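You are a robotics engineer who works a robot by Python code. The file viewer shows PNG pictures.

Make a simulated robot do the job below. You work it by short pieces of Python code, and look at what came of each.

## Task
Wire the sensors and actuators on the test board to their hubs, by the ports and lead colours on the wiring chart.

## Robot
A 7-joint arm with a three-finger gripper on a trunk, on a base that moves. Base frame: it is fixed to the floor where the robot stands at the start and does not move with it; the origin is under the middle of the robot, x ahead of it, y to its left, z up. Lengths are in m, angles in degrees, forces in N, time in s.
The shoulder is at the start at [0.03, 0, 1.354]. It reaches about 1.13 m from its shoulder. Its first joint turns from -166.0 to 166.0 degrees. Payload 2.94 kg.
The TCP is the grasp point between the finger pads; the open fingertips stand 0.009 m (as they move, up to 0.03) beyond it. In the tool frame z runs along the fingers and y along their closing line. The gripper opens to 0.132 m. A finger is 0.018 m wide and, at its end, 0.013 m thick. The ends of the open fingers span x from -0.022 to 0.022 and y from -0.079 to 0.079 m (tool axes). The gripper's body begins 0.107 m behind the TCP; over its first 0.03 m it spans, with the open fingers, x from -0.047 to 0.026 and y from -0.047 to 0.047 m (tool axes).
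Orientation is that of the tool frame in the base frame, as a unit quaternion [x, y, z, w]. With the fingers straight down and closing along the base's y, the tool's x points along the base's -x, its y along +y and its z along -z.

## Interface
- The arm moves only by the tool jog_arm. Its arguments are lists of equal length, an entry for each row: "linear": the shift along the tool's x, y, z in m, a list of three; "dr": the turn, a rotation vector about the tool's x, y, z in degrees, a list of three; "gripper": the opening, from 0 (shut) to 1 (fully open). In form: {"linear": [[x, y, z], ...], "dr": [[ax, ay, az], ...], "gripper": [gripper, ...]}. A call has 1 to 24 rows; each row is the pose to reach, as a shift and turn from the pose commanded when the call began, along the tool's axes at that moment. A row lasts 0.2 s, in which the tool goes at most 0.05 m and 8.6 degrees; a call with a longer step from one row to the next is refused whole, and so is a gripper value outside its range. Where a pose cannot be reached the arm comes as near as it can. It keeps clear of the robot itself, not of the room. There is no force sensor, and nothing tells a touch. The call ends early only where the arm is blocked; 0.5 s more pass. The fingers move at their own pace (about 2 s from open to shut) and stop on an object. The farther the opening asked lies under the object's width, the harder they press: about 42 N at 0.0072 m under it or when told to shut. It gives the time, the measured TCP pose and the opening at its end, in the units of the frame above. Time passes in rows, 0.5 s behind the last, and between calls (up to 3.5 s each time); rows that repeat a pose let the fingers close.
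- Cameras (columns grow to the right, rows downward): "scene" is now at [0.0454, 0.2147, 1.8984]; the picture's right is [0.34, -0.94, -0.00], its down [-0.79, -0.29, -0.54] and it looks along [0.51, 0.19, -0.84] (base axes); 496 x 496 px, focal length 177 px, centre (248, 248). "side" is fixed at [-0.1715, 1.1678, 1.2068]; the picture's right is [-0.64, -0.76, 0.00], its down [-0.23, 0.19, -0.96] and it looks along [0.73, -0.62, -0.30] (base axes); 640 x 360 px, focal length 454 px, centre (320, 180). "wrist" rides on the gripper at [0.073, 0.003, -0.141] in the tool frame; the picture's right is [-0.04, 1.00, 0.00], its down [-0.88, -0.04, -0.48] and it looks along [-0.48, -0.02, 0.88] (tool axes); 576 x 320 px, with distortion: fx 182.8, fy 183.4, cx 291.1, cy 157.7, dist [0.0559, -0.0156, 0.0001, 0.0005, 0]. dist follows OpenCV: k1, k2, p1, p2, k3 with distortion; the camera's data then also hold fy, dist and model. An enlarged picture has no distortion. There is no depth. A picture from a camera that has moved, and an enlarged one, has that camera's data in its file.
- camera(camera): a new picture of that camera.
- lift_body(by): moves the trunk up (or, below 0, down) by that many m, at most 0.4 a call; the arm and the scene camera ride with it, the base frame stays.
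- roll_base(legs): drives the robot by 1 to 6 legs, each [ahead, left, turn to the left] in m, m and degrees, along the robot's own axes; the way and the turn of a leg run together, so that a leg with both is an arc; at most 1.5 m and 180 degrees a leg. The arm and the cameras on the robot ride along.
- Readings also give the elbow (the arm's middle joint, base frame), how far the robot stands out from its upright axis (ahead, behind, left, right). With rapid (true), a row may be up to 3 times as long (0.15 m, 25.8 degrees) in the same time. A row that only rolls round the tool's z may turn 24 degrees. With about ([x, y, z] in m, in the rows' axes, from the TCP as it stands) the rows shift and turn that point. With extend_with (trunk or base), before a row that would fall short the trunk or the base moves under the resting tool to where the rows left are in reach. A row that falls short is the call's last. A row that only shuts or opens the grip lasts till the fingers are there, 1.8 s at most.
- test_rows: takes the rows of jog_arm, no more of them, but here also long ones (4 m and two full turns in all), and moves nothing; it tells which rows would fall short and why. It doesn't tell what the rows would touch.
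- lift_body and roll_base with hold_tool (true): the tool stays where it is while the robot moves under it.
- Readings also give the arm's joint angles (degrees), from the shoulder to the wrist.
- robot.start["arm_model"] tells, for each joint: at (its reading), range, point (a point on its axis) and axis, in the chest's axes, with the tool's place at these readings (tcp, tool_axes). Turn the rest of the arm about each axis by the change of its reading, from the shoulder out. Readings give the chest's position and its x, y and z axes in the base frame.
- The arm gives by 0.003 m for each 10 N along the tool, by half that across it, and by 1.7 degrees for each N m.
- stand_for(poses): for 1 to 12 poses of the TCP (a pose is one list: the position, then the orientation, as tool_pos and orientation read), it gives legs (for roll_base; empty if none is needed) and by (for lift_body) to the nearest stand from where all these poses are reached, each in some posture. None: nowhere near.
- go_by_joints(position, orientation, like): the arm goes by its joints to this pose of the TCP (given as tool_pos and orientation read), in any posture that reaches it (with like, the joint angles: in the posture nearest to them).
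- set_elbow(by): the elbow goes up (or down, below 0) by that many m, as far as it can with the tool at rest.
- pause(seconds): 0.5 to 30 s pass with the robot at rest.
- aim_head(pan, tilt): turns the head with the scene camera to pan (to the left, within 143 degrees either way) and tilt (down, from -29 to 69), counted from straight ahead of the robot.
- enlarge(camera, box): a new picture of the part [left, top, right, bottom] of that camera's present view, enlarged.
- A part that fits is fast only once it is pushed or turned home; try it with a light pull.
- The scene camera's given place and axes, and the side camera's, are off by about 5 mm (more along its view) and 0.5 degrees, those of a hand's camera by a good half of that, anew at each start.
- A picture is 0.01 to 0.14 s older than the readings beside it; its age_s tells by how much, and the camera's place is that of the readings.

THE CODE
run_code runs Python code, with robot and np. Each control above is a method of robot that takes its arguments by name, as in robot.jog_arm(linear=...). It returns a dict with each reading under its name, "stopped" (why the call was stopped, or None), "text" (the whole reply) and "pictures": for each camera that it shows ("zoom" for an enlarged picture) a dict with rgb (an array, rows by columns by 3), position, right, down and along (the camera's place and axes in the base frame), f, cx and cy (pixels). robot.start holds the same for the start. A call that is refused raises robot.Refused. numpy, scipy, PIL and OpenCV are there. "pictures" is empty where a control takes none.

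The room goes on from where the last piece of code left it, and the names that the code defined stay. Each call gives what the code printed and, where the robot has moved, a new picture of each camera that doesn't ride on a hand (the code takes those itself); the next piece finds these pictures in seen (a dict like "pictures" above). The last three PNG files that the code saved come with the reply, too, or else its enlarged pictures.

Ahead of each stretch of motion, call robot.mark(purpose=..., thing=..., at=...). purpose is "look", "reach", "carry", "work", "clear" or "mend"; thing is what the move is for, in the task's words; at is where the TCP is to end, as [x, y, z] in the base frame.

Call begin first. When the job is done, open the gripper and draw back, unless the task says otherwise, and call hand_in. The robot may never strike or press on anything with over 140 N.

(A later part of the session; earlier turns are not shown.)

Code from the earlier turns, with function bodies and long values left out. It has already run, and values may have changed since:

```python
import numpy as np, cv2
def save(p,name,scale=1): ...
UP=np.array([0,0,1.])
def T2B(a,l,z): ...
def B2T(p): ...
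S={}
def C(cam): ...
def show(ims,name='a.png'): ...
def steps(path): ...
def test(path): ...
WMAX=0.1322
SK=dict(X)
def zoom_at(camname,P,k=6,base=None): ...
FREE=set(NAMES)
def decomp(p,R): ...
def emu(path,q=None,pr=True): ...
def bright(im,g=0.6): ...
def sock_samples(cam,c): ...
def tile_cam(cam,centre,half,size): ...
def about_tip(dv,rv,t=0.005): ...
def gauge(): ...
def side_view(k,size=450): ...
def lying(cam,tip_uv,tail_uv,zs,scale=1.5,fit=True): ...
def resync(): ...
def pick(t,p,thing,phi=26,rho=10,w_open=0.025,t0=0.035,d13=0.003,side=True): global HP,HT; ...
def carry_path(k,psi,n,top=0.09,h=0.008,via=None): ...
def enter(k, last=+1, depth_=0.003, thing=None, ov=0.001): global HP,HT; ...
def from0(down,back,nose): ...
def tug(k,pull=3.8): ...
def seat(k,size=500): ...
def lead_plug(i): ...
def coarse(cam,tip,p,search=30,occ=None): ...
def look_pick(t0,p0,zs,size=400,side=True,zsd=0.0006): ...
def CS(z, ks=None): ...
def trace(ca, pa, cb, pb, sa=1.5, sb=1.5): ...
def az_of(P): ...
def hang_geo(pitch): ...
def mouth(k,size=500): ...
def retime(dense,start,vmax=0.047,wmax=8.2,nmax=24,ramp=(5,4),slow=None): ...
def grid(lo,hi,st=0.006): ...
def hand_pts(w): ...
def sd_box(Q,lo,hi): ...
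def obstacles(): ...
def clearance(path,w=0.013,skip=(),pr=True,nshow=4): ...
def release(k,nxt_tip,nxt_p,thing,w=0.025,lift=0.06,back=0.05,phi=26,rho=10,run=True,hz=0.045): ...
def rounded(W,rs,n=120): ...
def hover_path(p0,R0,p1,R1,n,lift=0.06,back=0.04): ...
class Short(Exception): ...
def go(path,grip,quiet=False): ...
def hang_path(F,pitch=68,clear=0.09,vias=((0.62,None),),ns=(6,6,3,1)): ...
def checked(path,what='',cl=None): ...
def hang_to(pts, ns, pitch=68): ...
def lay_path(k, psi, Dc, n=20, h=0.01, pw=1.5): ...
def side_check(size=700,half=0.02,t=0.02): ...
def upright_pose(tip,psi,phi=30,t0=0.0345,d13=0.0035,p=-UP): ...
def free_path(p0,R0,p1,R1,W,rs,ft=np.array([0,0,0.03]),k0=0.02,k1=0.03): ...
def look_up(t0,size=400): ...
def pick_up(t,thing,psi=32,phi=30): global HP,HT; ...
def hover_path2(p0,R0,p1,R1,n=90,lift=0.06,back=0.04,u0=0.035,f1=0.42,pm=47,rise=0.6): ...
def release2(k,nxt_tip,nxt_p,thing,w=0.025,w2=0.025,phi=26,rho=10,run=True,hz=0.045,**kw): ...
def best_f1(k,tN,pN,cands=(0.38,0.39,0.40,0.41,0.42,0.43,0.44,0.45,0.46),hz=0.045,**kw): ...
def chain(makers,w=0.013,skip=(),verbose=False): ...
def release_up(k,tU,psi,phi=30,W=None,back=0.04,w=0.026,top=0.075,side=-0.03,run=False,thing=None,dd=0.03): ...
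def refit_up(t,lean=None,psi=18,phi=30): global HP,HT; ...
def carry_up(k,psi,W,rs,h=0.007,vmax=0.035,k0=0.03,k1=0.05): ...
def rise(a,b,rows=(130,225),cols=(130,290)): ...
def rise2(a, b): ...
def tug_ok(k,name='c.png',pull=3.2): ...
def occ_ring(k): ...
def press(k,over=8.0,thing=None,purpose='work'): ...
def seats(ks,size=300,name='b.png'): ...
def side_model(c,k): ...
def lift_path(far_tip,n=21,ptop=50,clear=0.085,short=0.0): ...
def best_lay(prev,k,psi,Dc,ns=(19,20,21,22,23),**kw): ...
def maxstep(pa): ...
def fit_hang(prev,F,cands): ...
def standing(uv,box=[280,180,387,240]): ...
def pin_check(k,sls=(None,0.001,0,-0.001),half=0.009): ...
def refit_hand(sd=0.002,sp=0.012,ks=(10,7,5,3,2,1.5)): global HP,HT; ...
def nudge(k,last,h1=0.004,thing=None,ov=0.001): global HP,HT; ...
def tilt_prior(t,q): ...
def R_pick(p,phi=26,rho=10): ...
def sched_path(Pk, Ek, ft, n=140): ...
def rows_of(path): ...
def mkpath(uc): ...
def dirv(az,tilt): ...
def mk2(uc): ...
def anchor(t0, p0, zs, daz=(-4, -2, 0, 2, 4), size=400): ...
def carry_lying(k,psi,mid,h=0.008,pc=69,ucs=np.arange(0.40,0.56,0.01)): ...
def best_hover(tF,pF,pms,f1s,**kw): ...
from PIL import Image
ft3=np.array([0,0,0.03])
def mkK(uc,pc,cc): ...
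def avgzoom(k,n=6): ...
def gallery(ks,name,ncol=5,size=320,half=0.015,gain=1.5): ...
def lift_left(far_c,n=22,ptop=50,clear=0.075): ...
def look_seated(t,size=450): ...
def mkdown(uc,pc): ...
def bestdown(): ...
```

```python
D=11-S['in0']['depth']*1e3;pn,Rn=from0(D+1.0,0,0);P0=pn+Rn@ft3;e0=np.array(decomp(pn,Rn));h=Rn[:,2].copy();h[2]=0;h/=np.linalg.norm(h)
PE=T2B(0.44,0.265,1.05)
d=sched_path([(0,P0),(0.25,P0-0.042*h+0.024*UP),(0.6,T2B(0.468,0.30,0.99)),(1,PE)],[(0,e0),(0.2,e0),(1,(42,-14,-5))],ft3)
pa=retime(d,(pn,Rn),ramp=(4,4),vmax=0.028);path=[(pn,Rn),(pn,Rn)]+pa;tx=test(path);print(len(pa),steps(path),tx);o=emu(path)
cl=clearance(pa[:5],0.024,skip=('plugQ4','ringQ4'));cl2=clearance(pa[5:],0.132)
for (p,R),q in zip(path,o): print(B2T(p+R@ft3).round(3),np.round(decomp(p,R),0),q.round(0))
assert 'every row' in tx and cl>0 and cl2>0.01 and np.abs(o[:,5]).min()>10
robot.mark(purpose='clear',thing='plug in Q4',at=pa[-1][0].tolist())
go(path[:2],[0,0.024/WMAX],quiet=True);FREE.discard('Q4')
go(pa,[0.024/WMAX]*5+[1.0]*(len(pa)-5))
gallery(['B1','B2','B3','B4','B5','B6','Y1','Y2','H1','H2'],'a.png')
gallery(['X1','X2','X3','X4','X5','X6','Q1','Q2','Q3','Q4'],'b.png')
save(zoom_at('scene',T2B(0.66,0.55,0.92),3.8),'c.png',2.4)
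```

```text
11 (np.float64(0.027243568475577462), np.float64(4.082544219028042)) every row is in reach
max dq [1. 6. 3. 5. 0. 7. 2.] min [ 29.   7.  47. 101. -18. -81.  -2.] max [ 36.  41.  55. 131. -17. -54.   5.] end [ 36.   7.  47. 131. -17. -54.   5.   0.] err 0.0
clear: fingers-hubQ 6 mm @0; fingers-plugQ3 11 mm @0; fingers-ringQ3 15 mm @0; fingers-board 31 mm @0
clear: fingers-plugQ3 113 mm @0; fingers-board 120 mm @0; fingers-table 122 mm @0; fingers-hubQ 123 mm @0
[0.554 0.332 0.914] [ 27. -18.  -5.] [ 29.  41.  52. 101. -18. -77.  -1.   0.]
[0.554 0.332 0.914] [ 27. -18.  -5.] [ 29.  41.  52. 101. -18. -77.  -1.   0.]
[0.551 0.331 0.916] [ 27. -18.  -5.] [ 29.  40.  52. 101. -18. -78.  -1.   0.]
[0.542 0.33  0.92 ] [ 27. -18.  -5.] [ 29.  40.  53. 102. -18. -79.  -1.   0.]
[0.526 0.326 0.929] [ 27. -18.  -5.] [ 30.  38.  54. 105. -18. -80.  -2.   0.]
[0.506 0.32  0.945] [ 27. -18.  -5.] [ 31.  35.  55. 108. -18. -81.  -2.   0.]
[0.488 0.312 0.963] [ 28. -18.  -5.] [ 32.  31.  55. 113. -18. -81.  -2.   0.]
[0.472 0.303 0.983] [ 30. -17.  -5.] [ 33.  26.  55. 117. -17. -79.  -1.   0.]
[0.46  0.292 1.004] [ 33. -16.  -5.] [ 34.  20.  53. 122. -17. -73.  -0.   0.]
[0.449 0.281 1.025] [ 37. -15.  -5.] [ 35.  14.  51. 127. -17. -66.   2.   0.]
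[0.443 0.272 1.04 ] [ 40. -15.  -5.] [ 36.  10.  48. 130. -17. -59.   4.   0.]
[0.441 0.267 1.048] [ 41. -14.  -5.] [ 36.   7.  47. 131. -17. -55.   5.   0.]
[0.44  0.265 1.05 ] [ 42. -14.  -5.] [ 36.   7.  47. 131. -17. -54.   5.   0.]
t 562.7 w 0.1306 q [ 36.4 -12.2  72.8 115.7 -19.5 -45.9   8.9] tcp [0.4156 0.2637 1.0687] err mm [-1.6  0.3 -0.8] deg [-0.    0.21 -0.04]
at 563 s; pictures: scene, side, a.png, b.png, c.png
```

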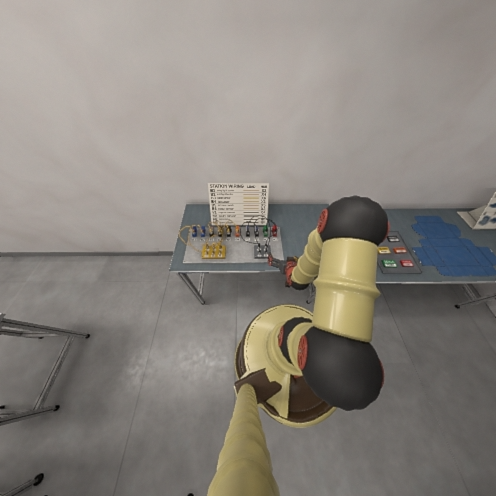

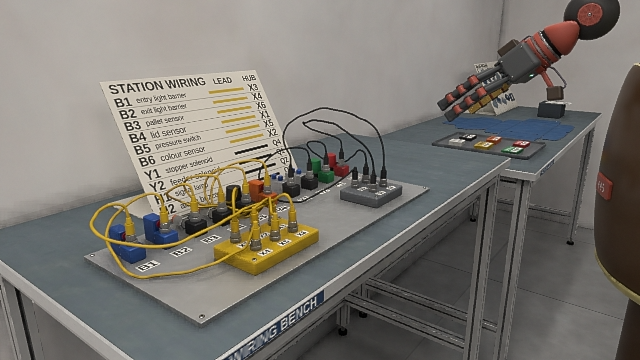

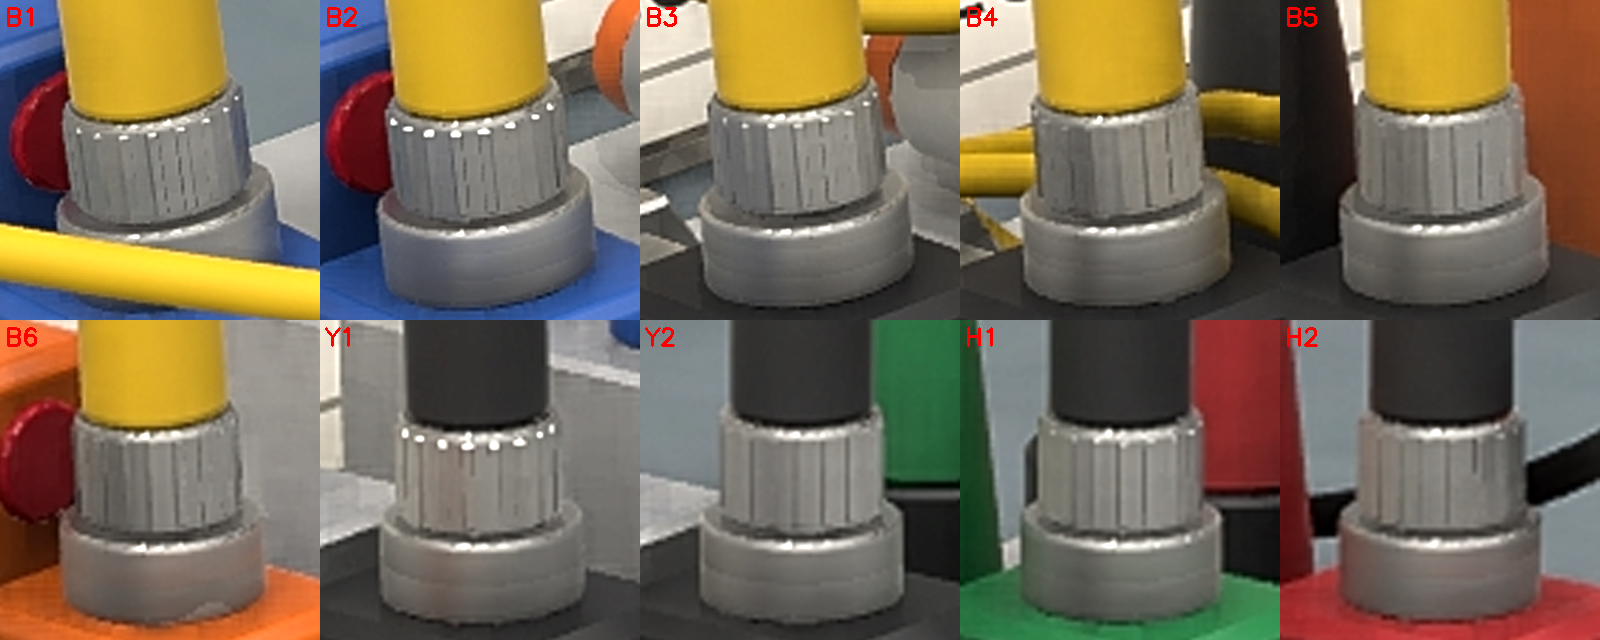

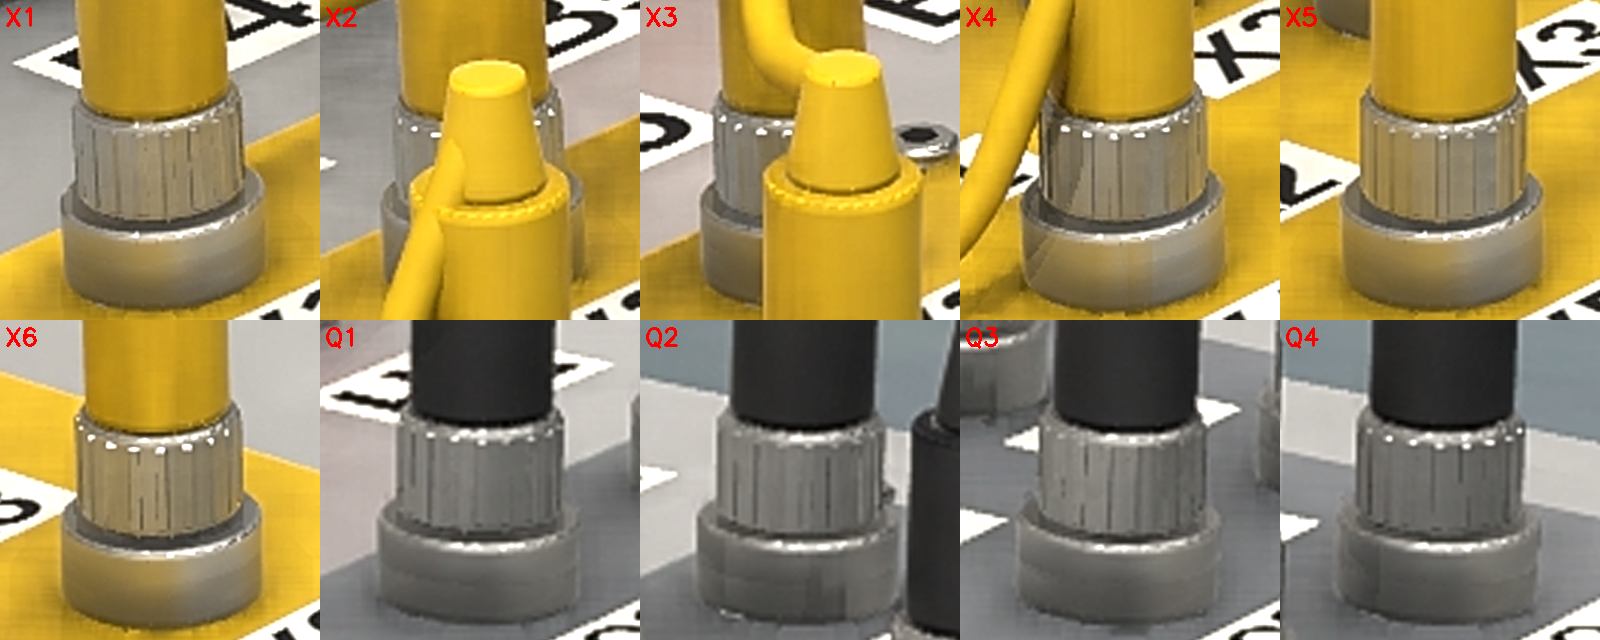

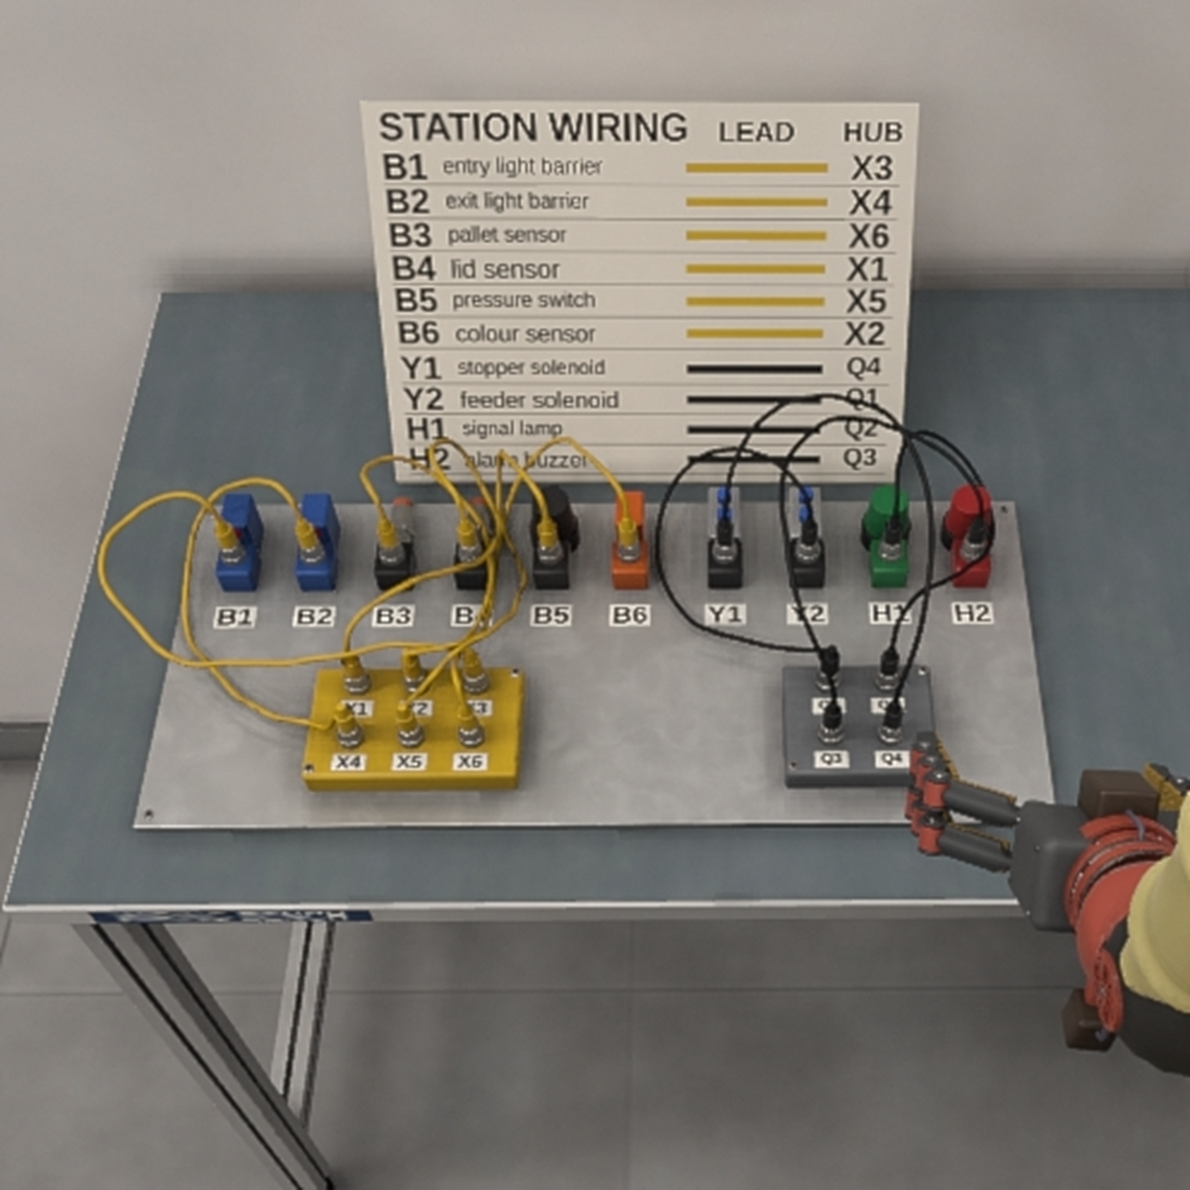

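```python
zs_=[zoom_at('wrist',(SK['X2']+SK['X3'])/2+0.005*UP,6) for i in range(4)]
if zs_[0] is not None:
    Image.fromarray(bright(np.mean([np.asarray(z['rgb'],float) for z in zs_],0).astype(np.uint8)[::-1,::-1].copy())).resize((1440,800),Image.LANCZOS).save('a.png')
s0=np.asarray(robot.start['pictures']['side']['rgb']);s1=np.asarray(robot.camera(camera='side')['pictures']['side']['rgb'])
Image.fromarray(np.vstack([s0,s1]).astype(np.uint8)).resize((1120,1260),Image.LANCZOS).save('b.png')
gallery(['X1','X2','X3','X5'],'c.png',4,400,0.014)
```

```text
at 563 s; pictures: a.png, b.png, c.png
```

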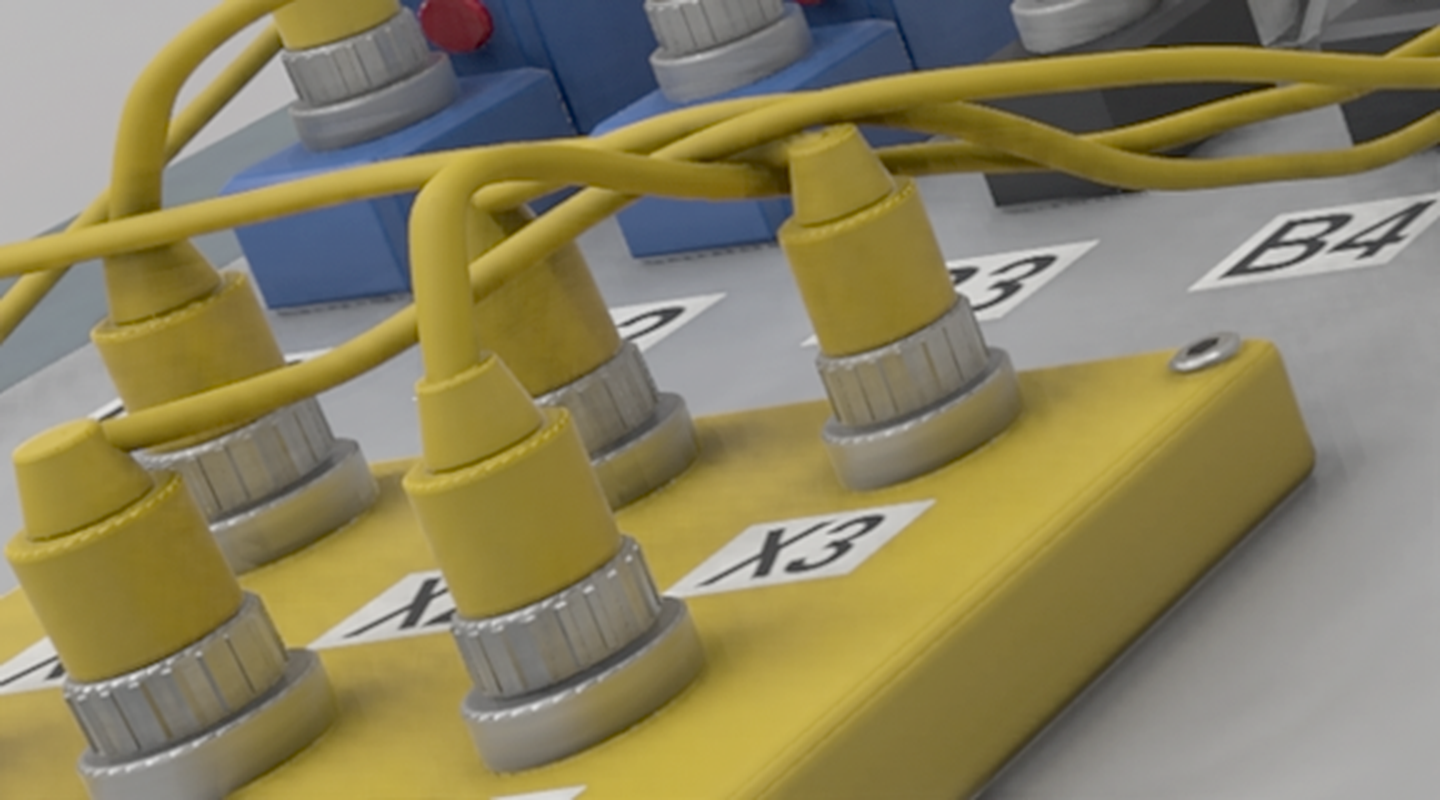

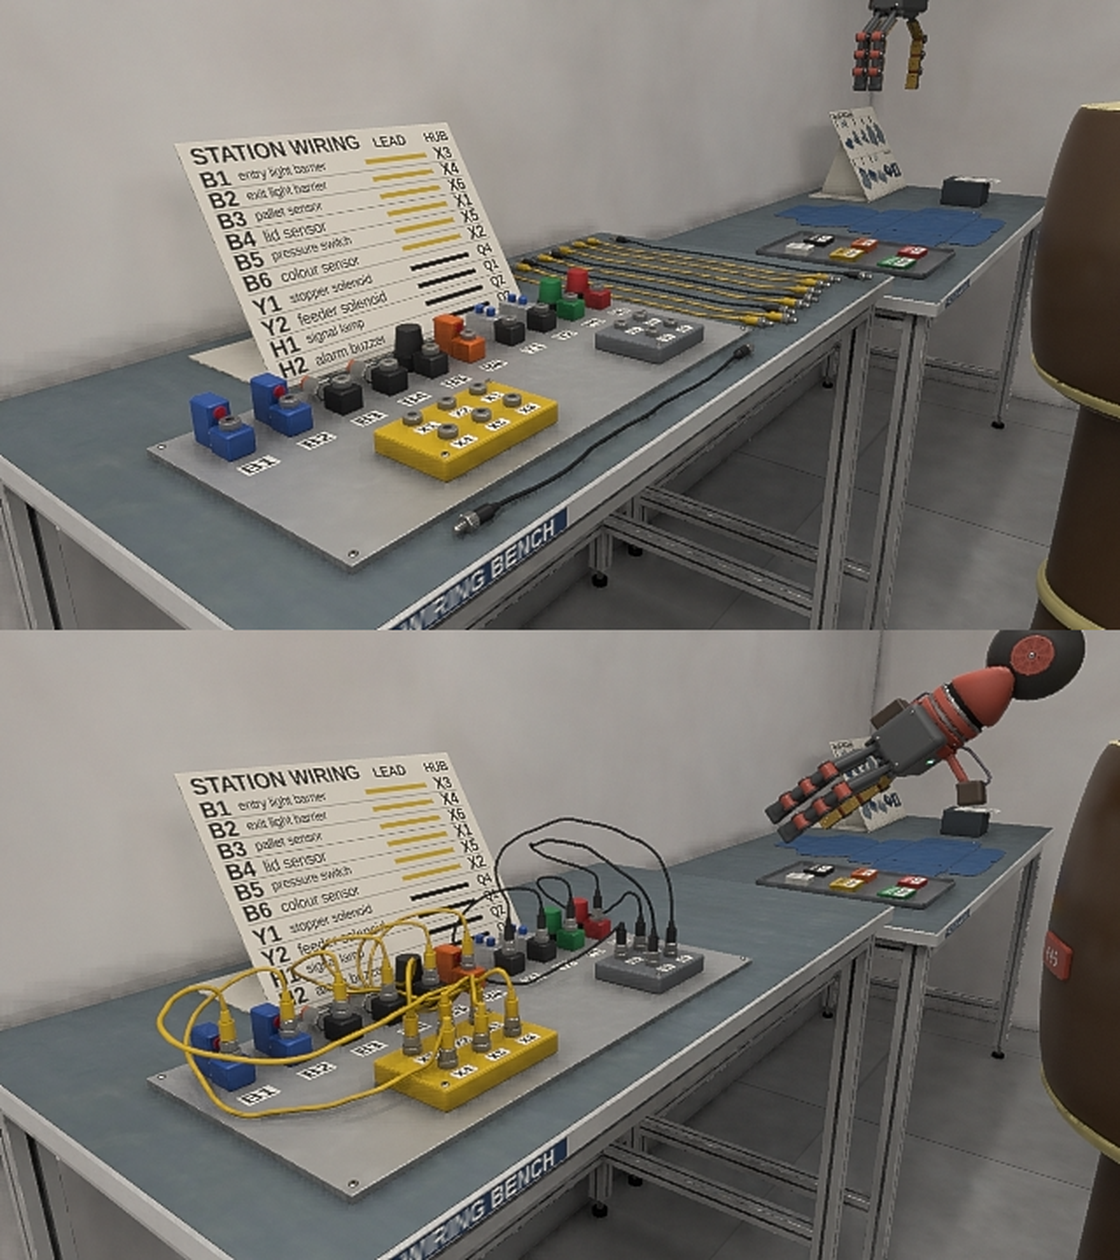

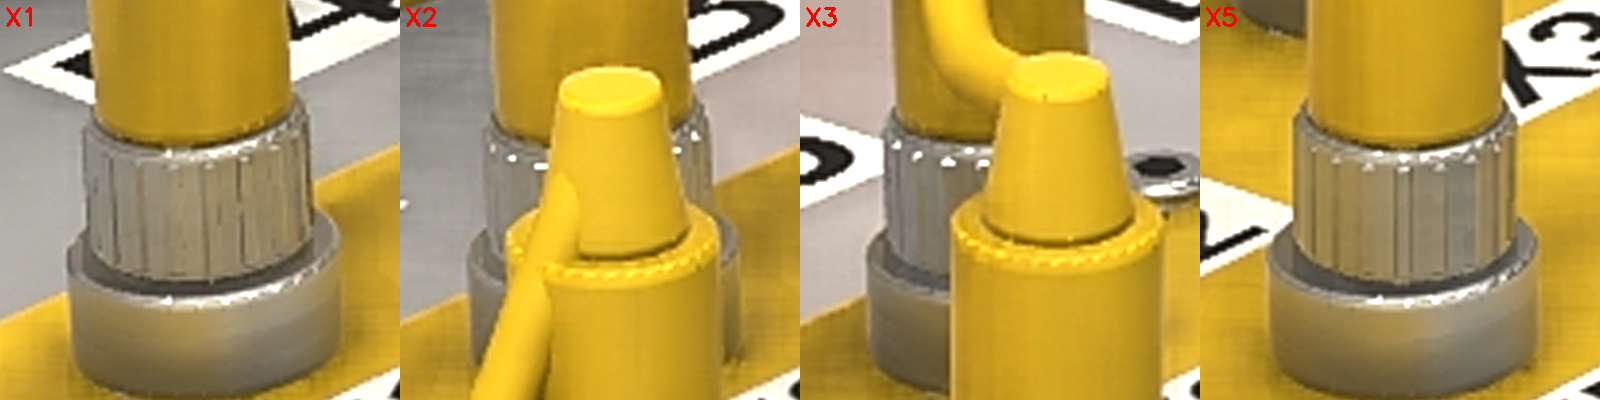

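Request:
hand_in()

```text
Handed in.
```

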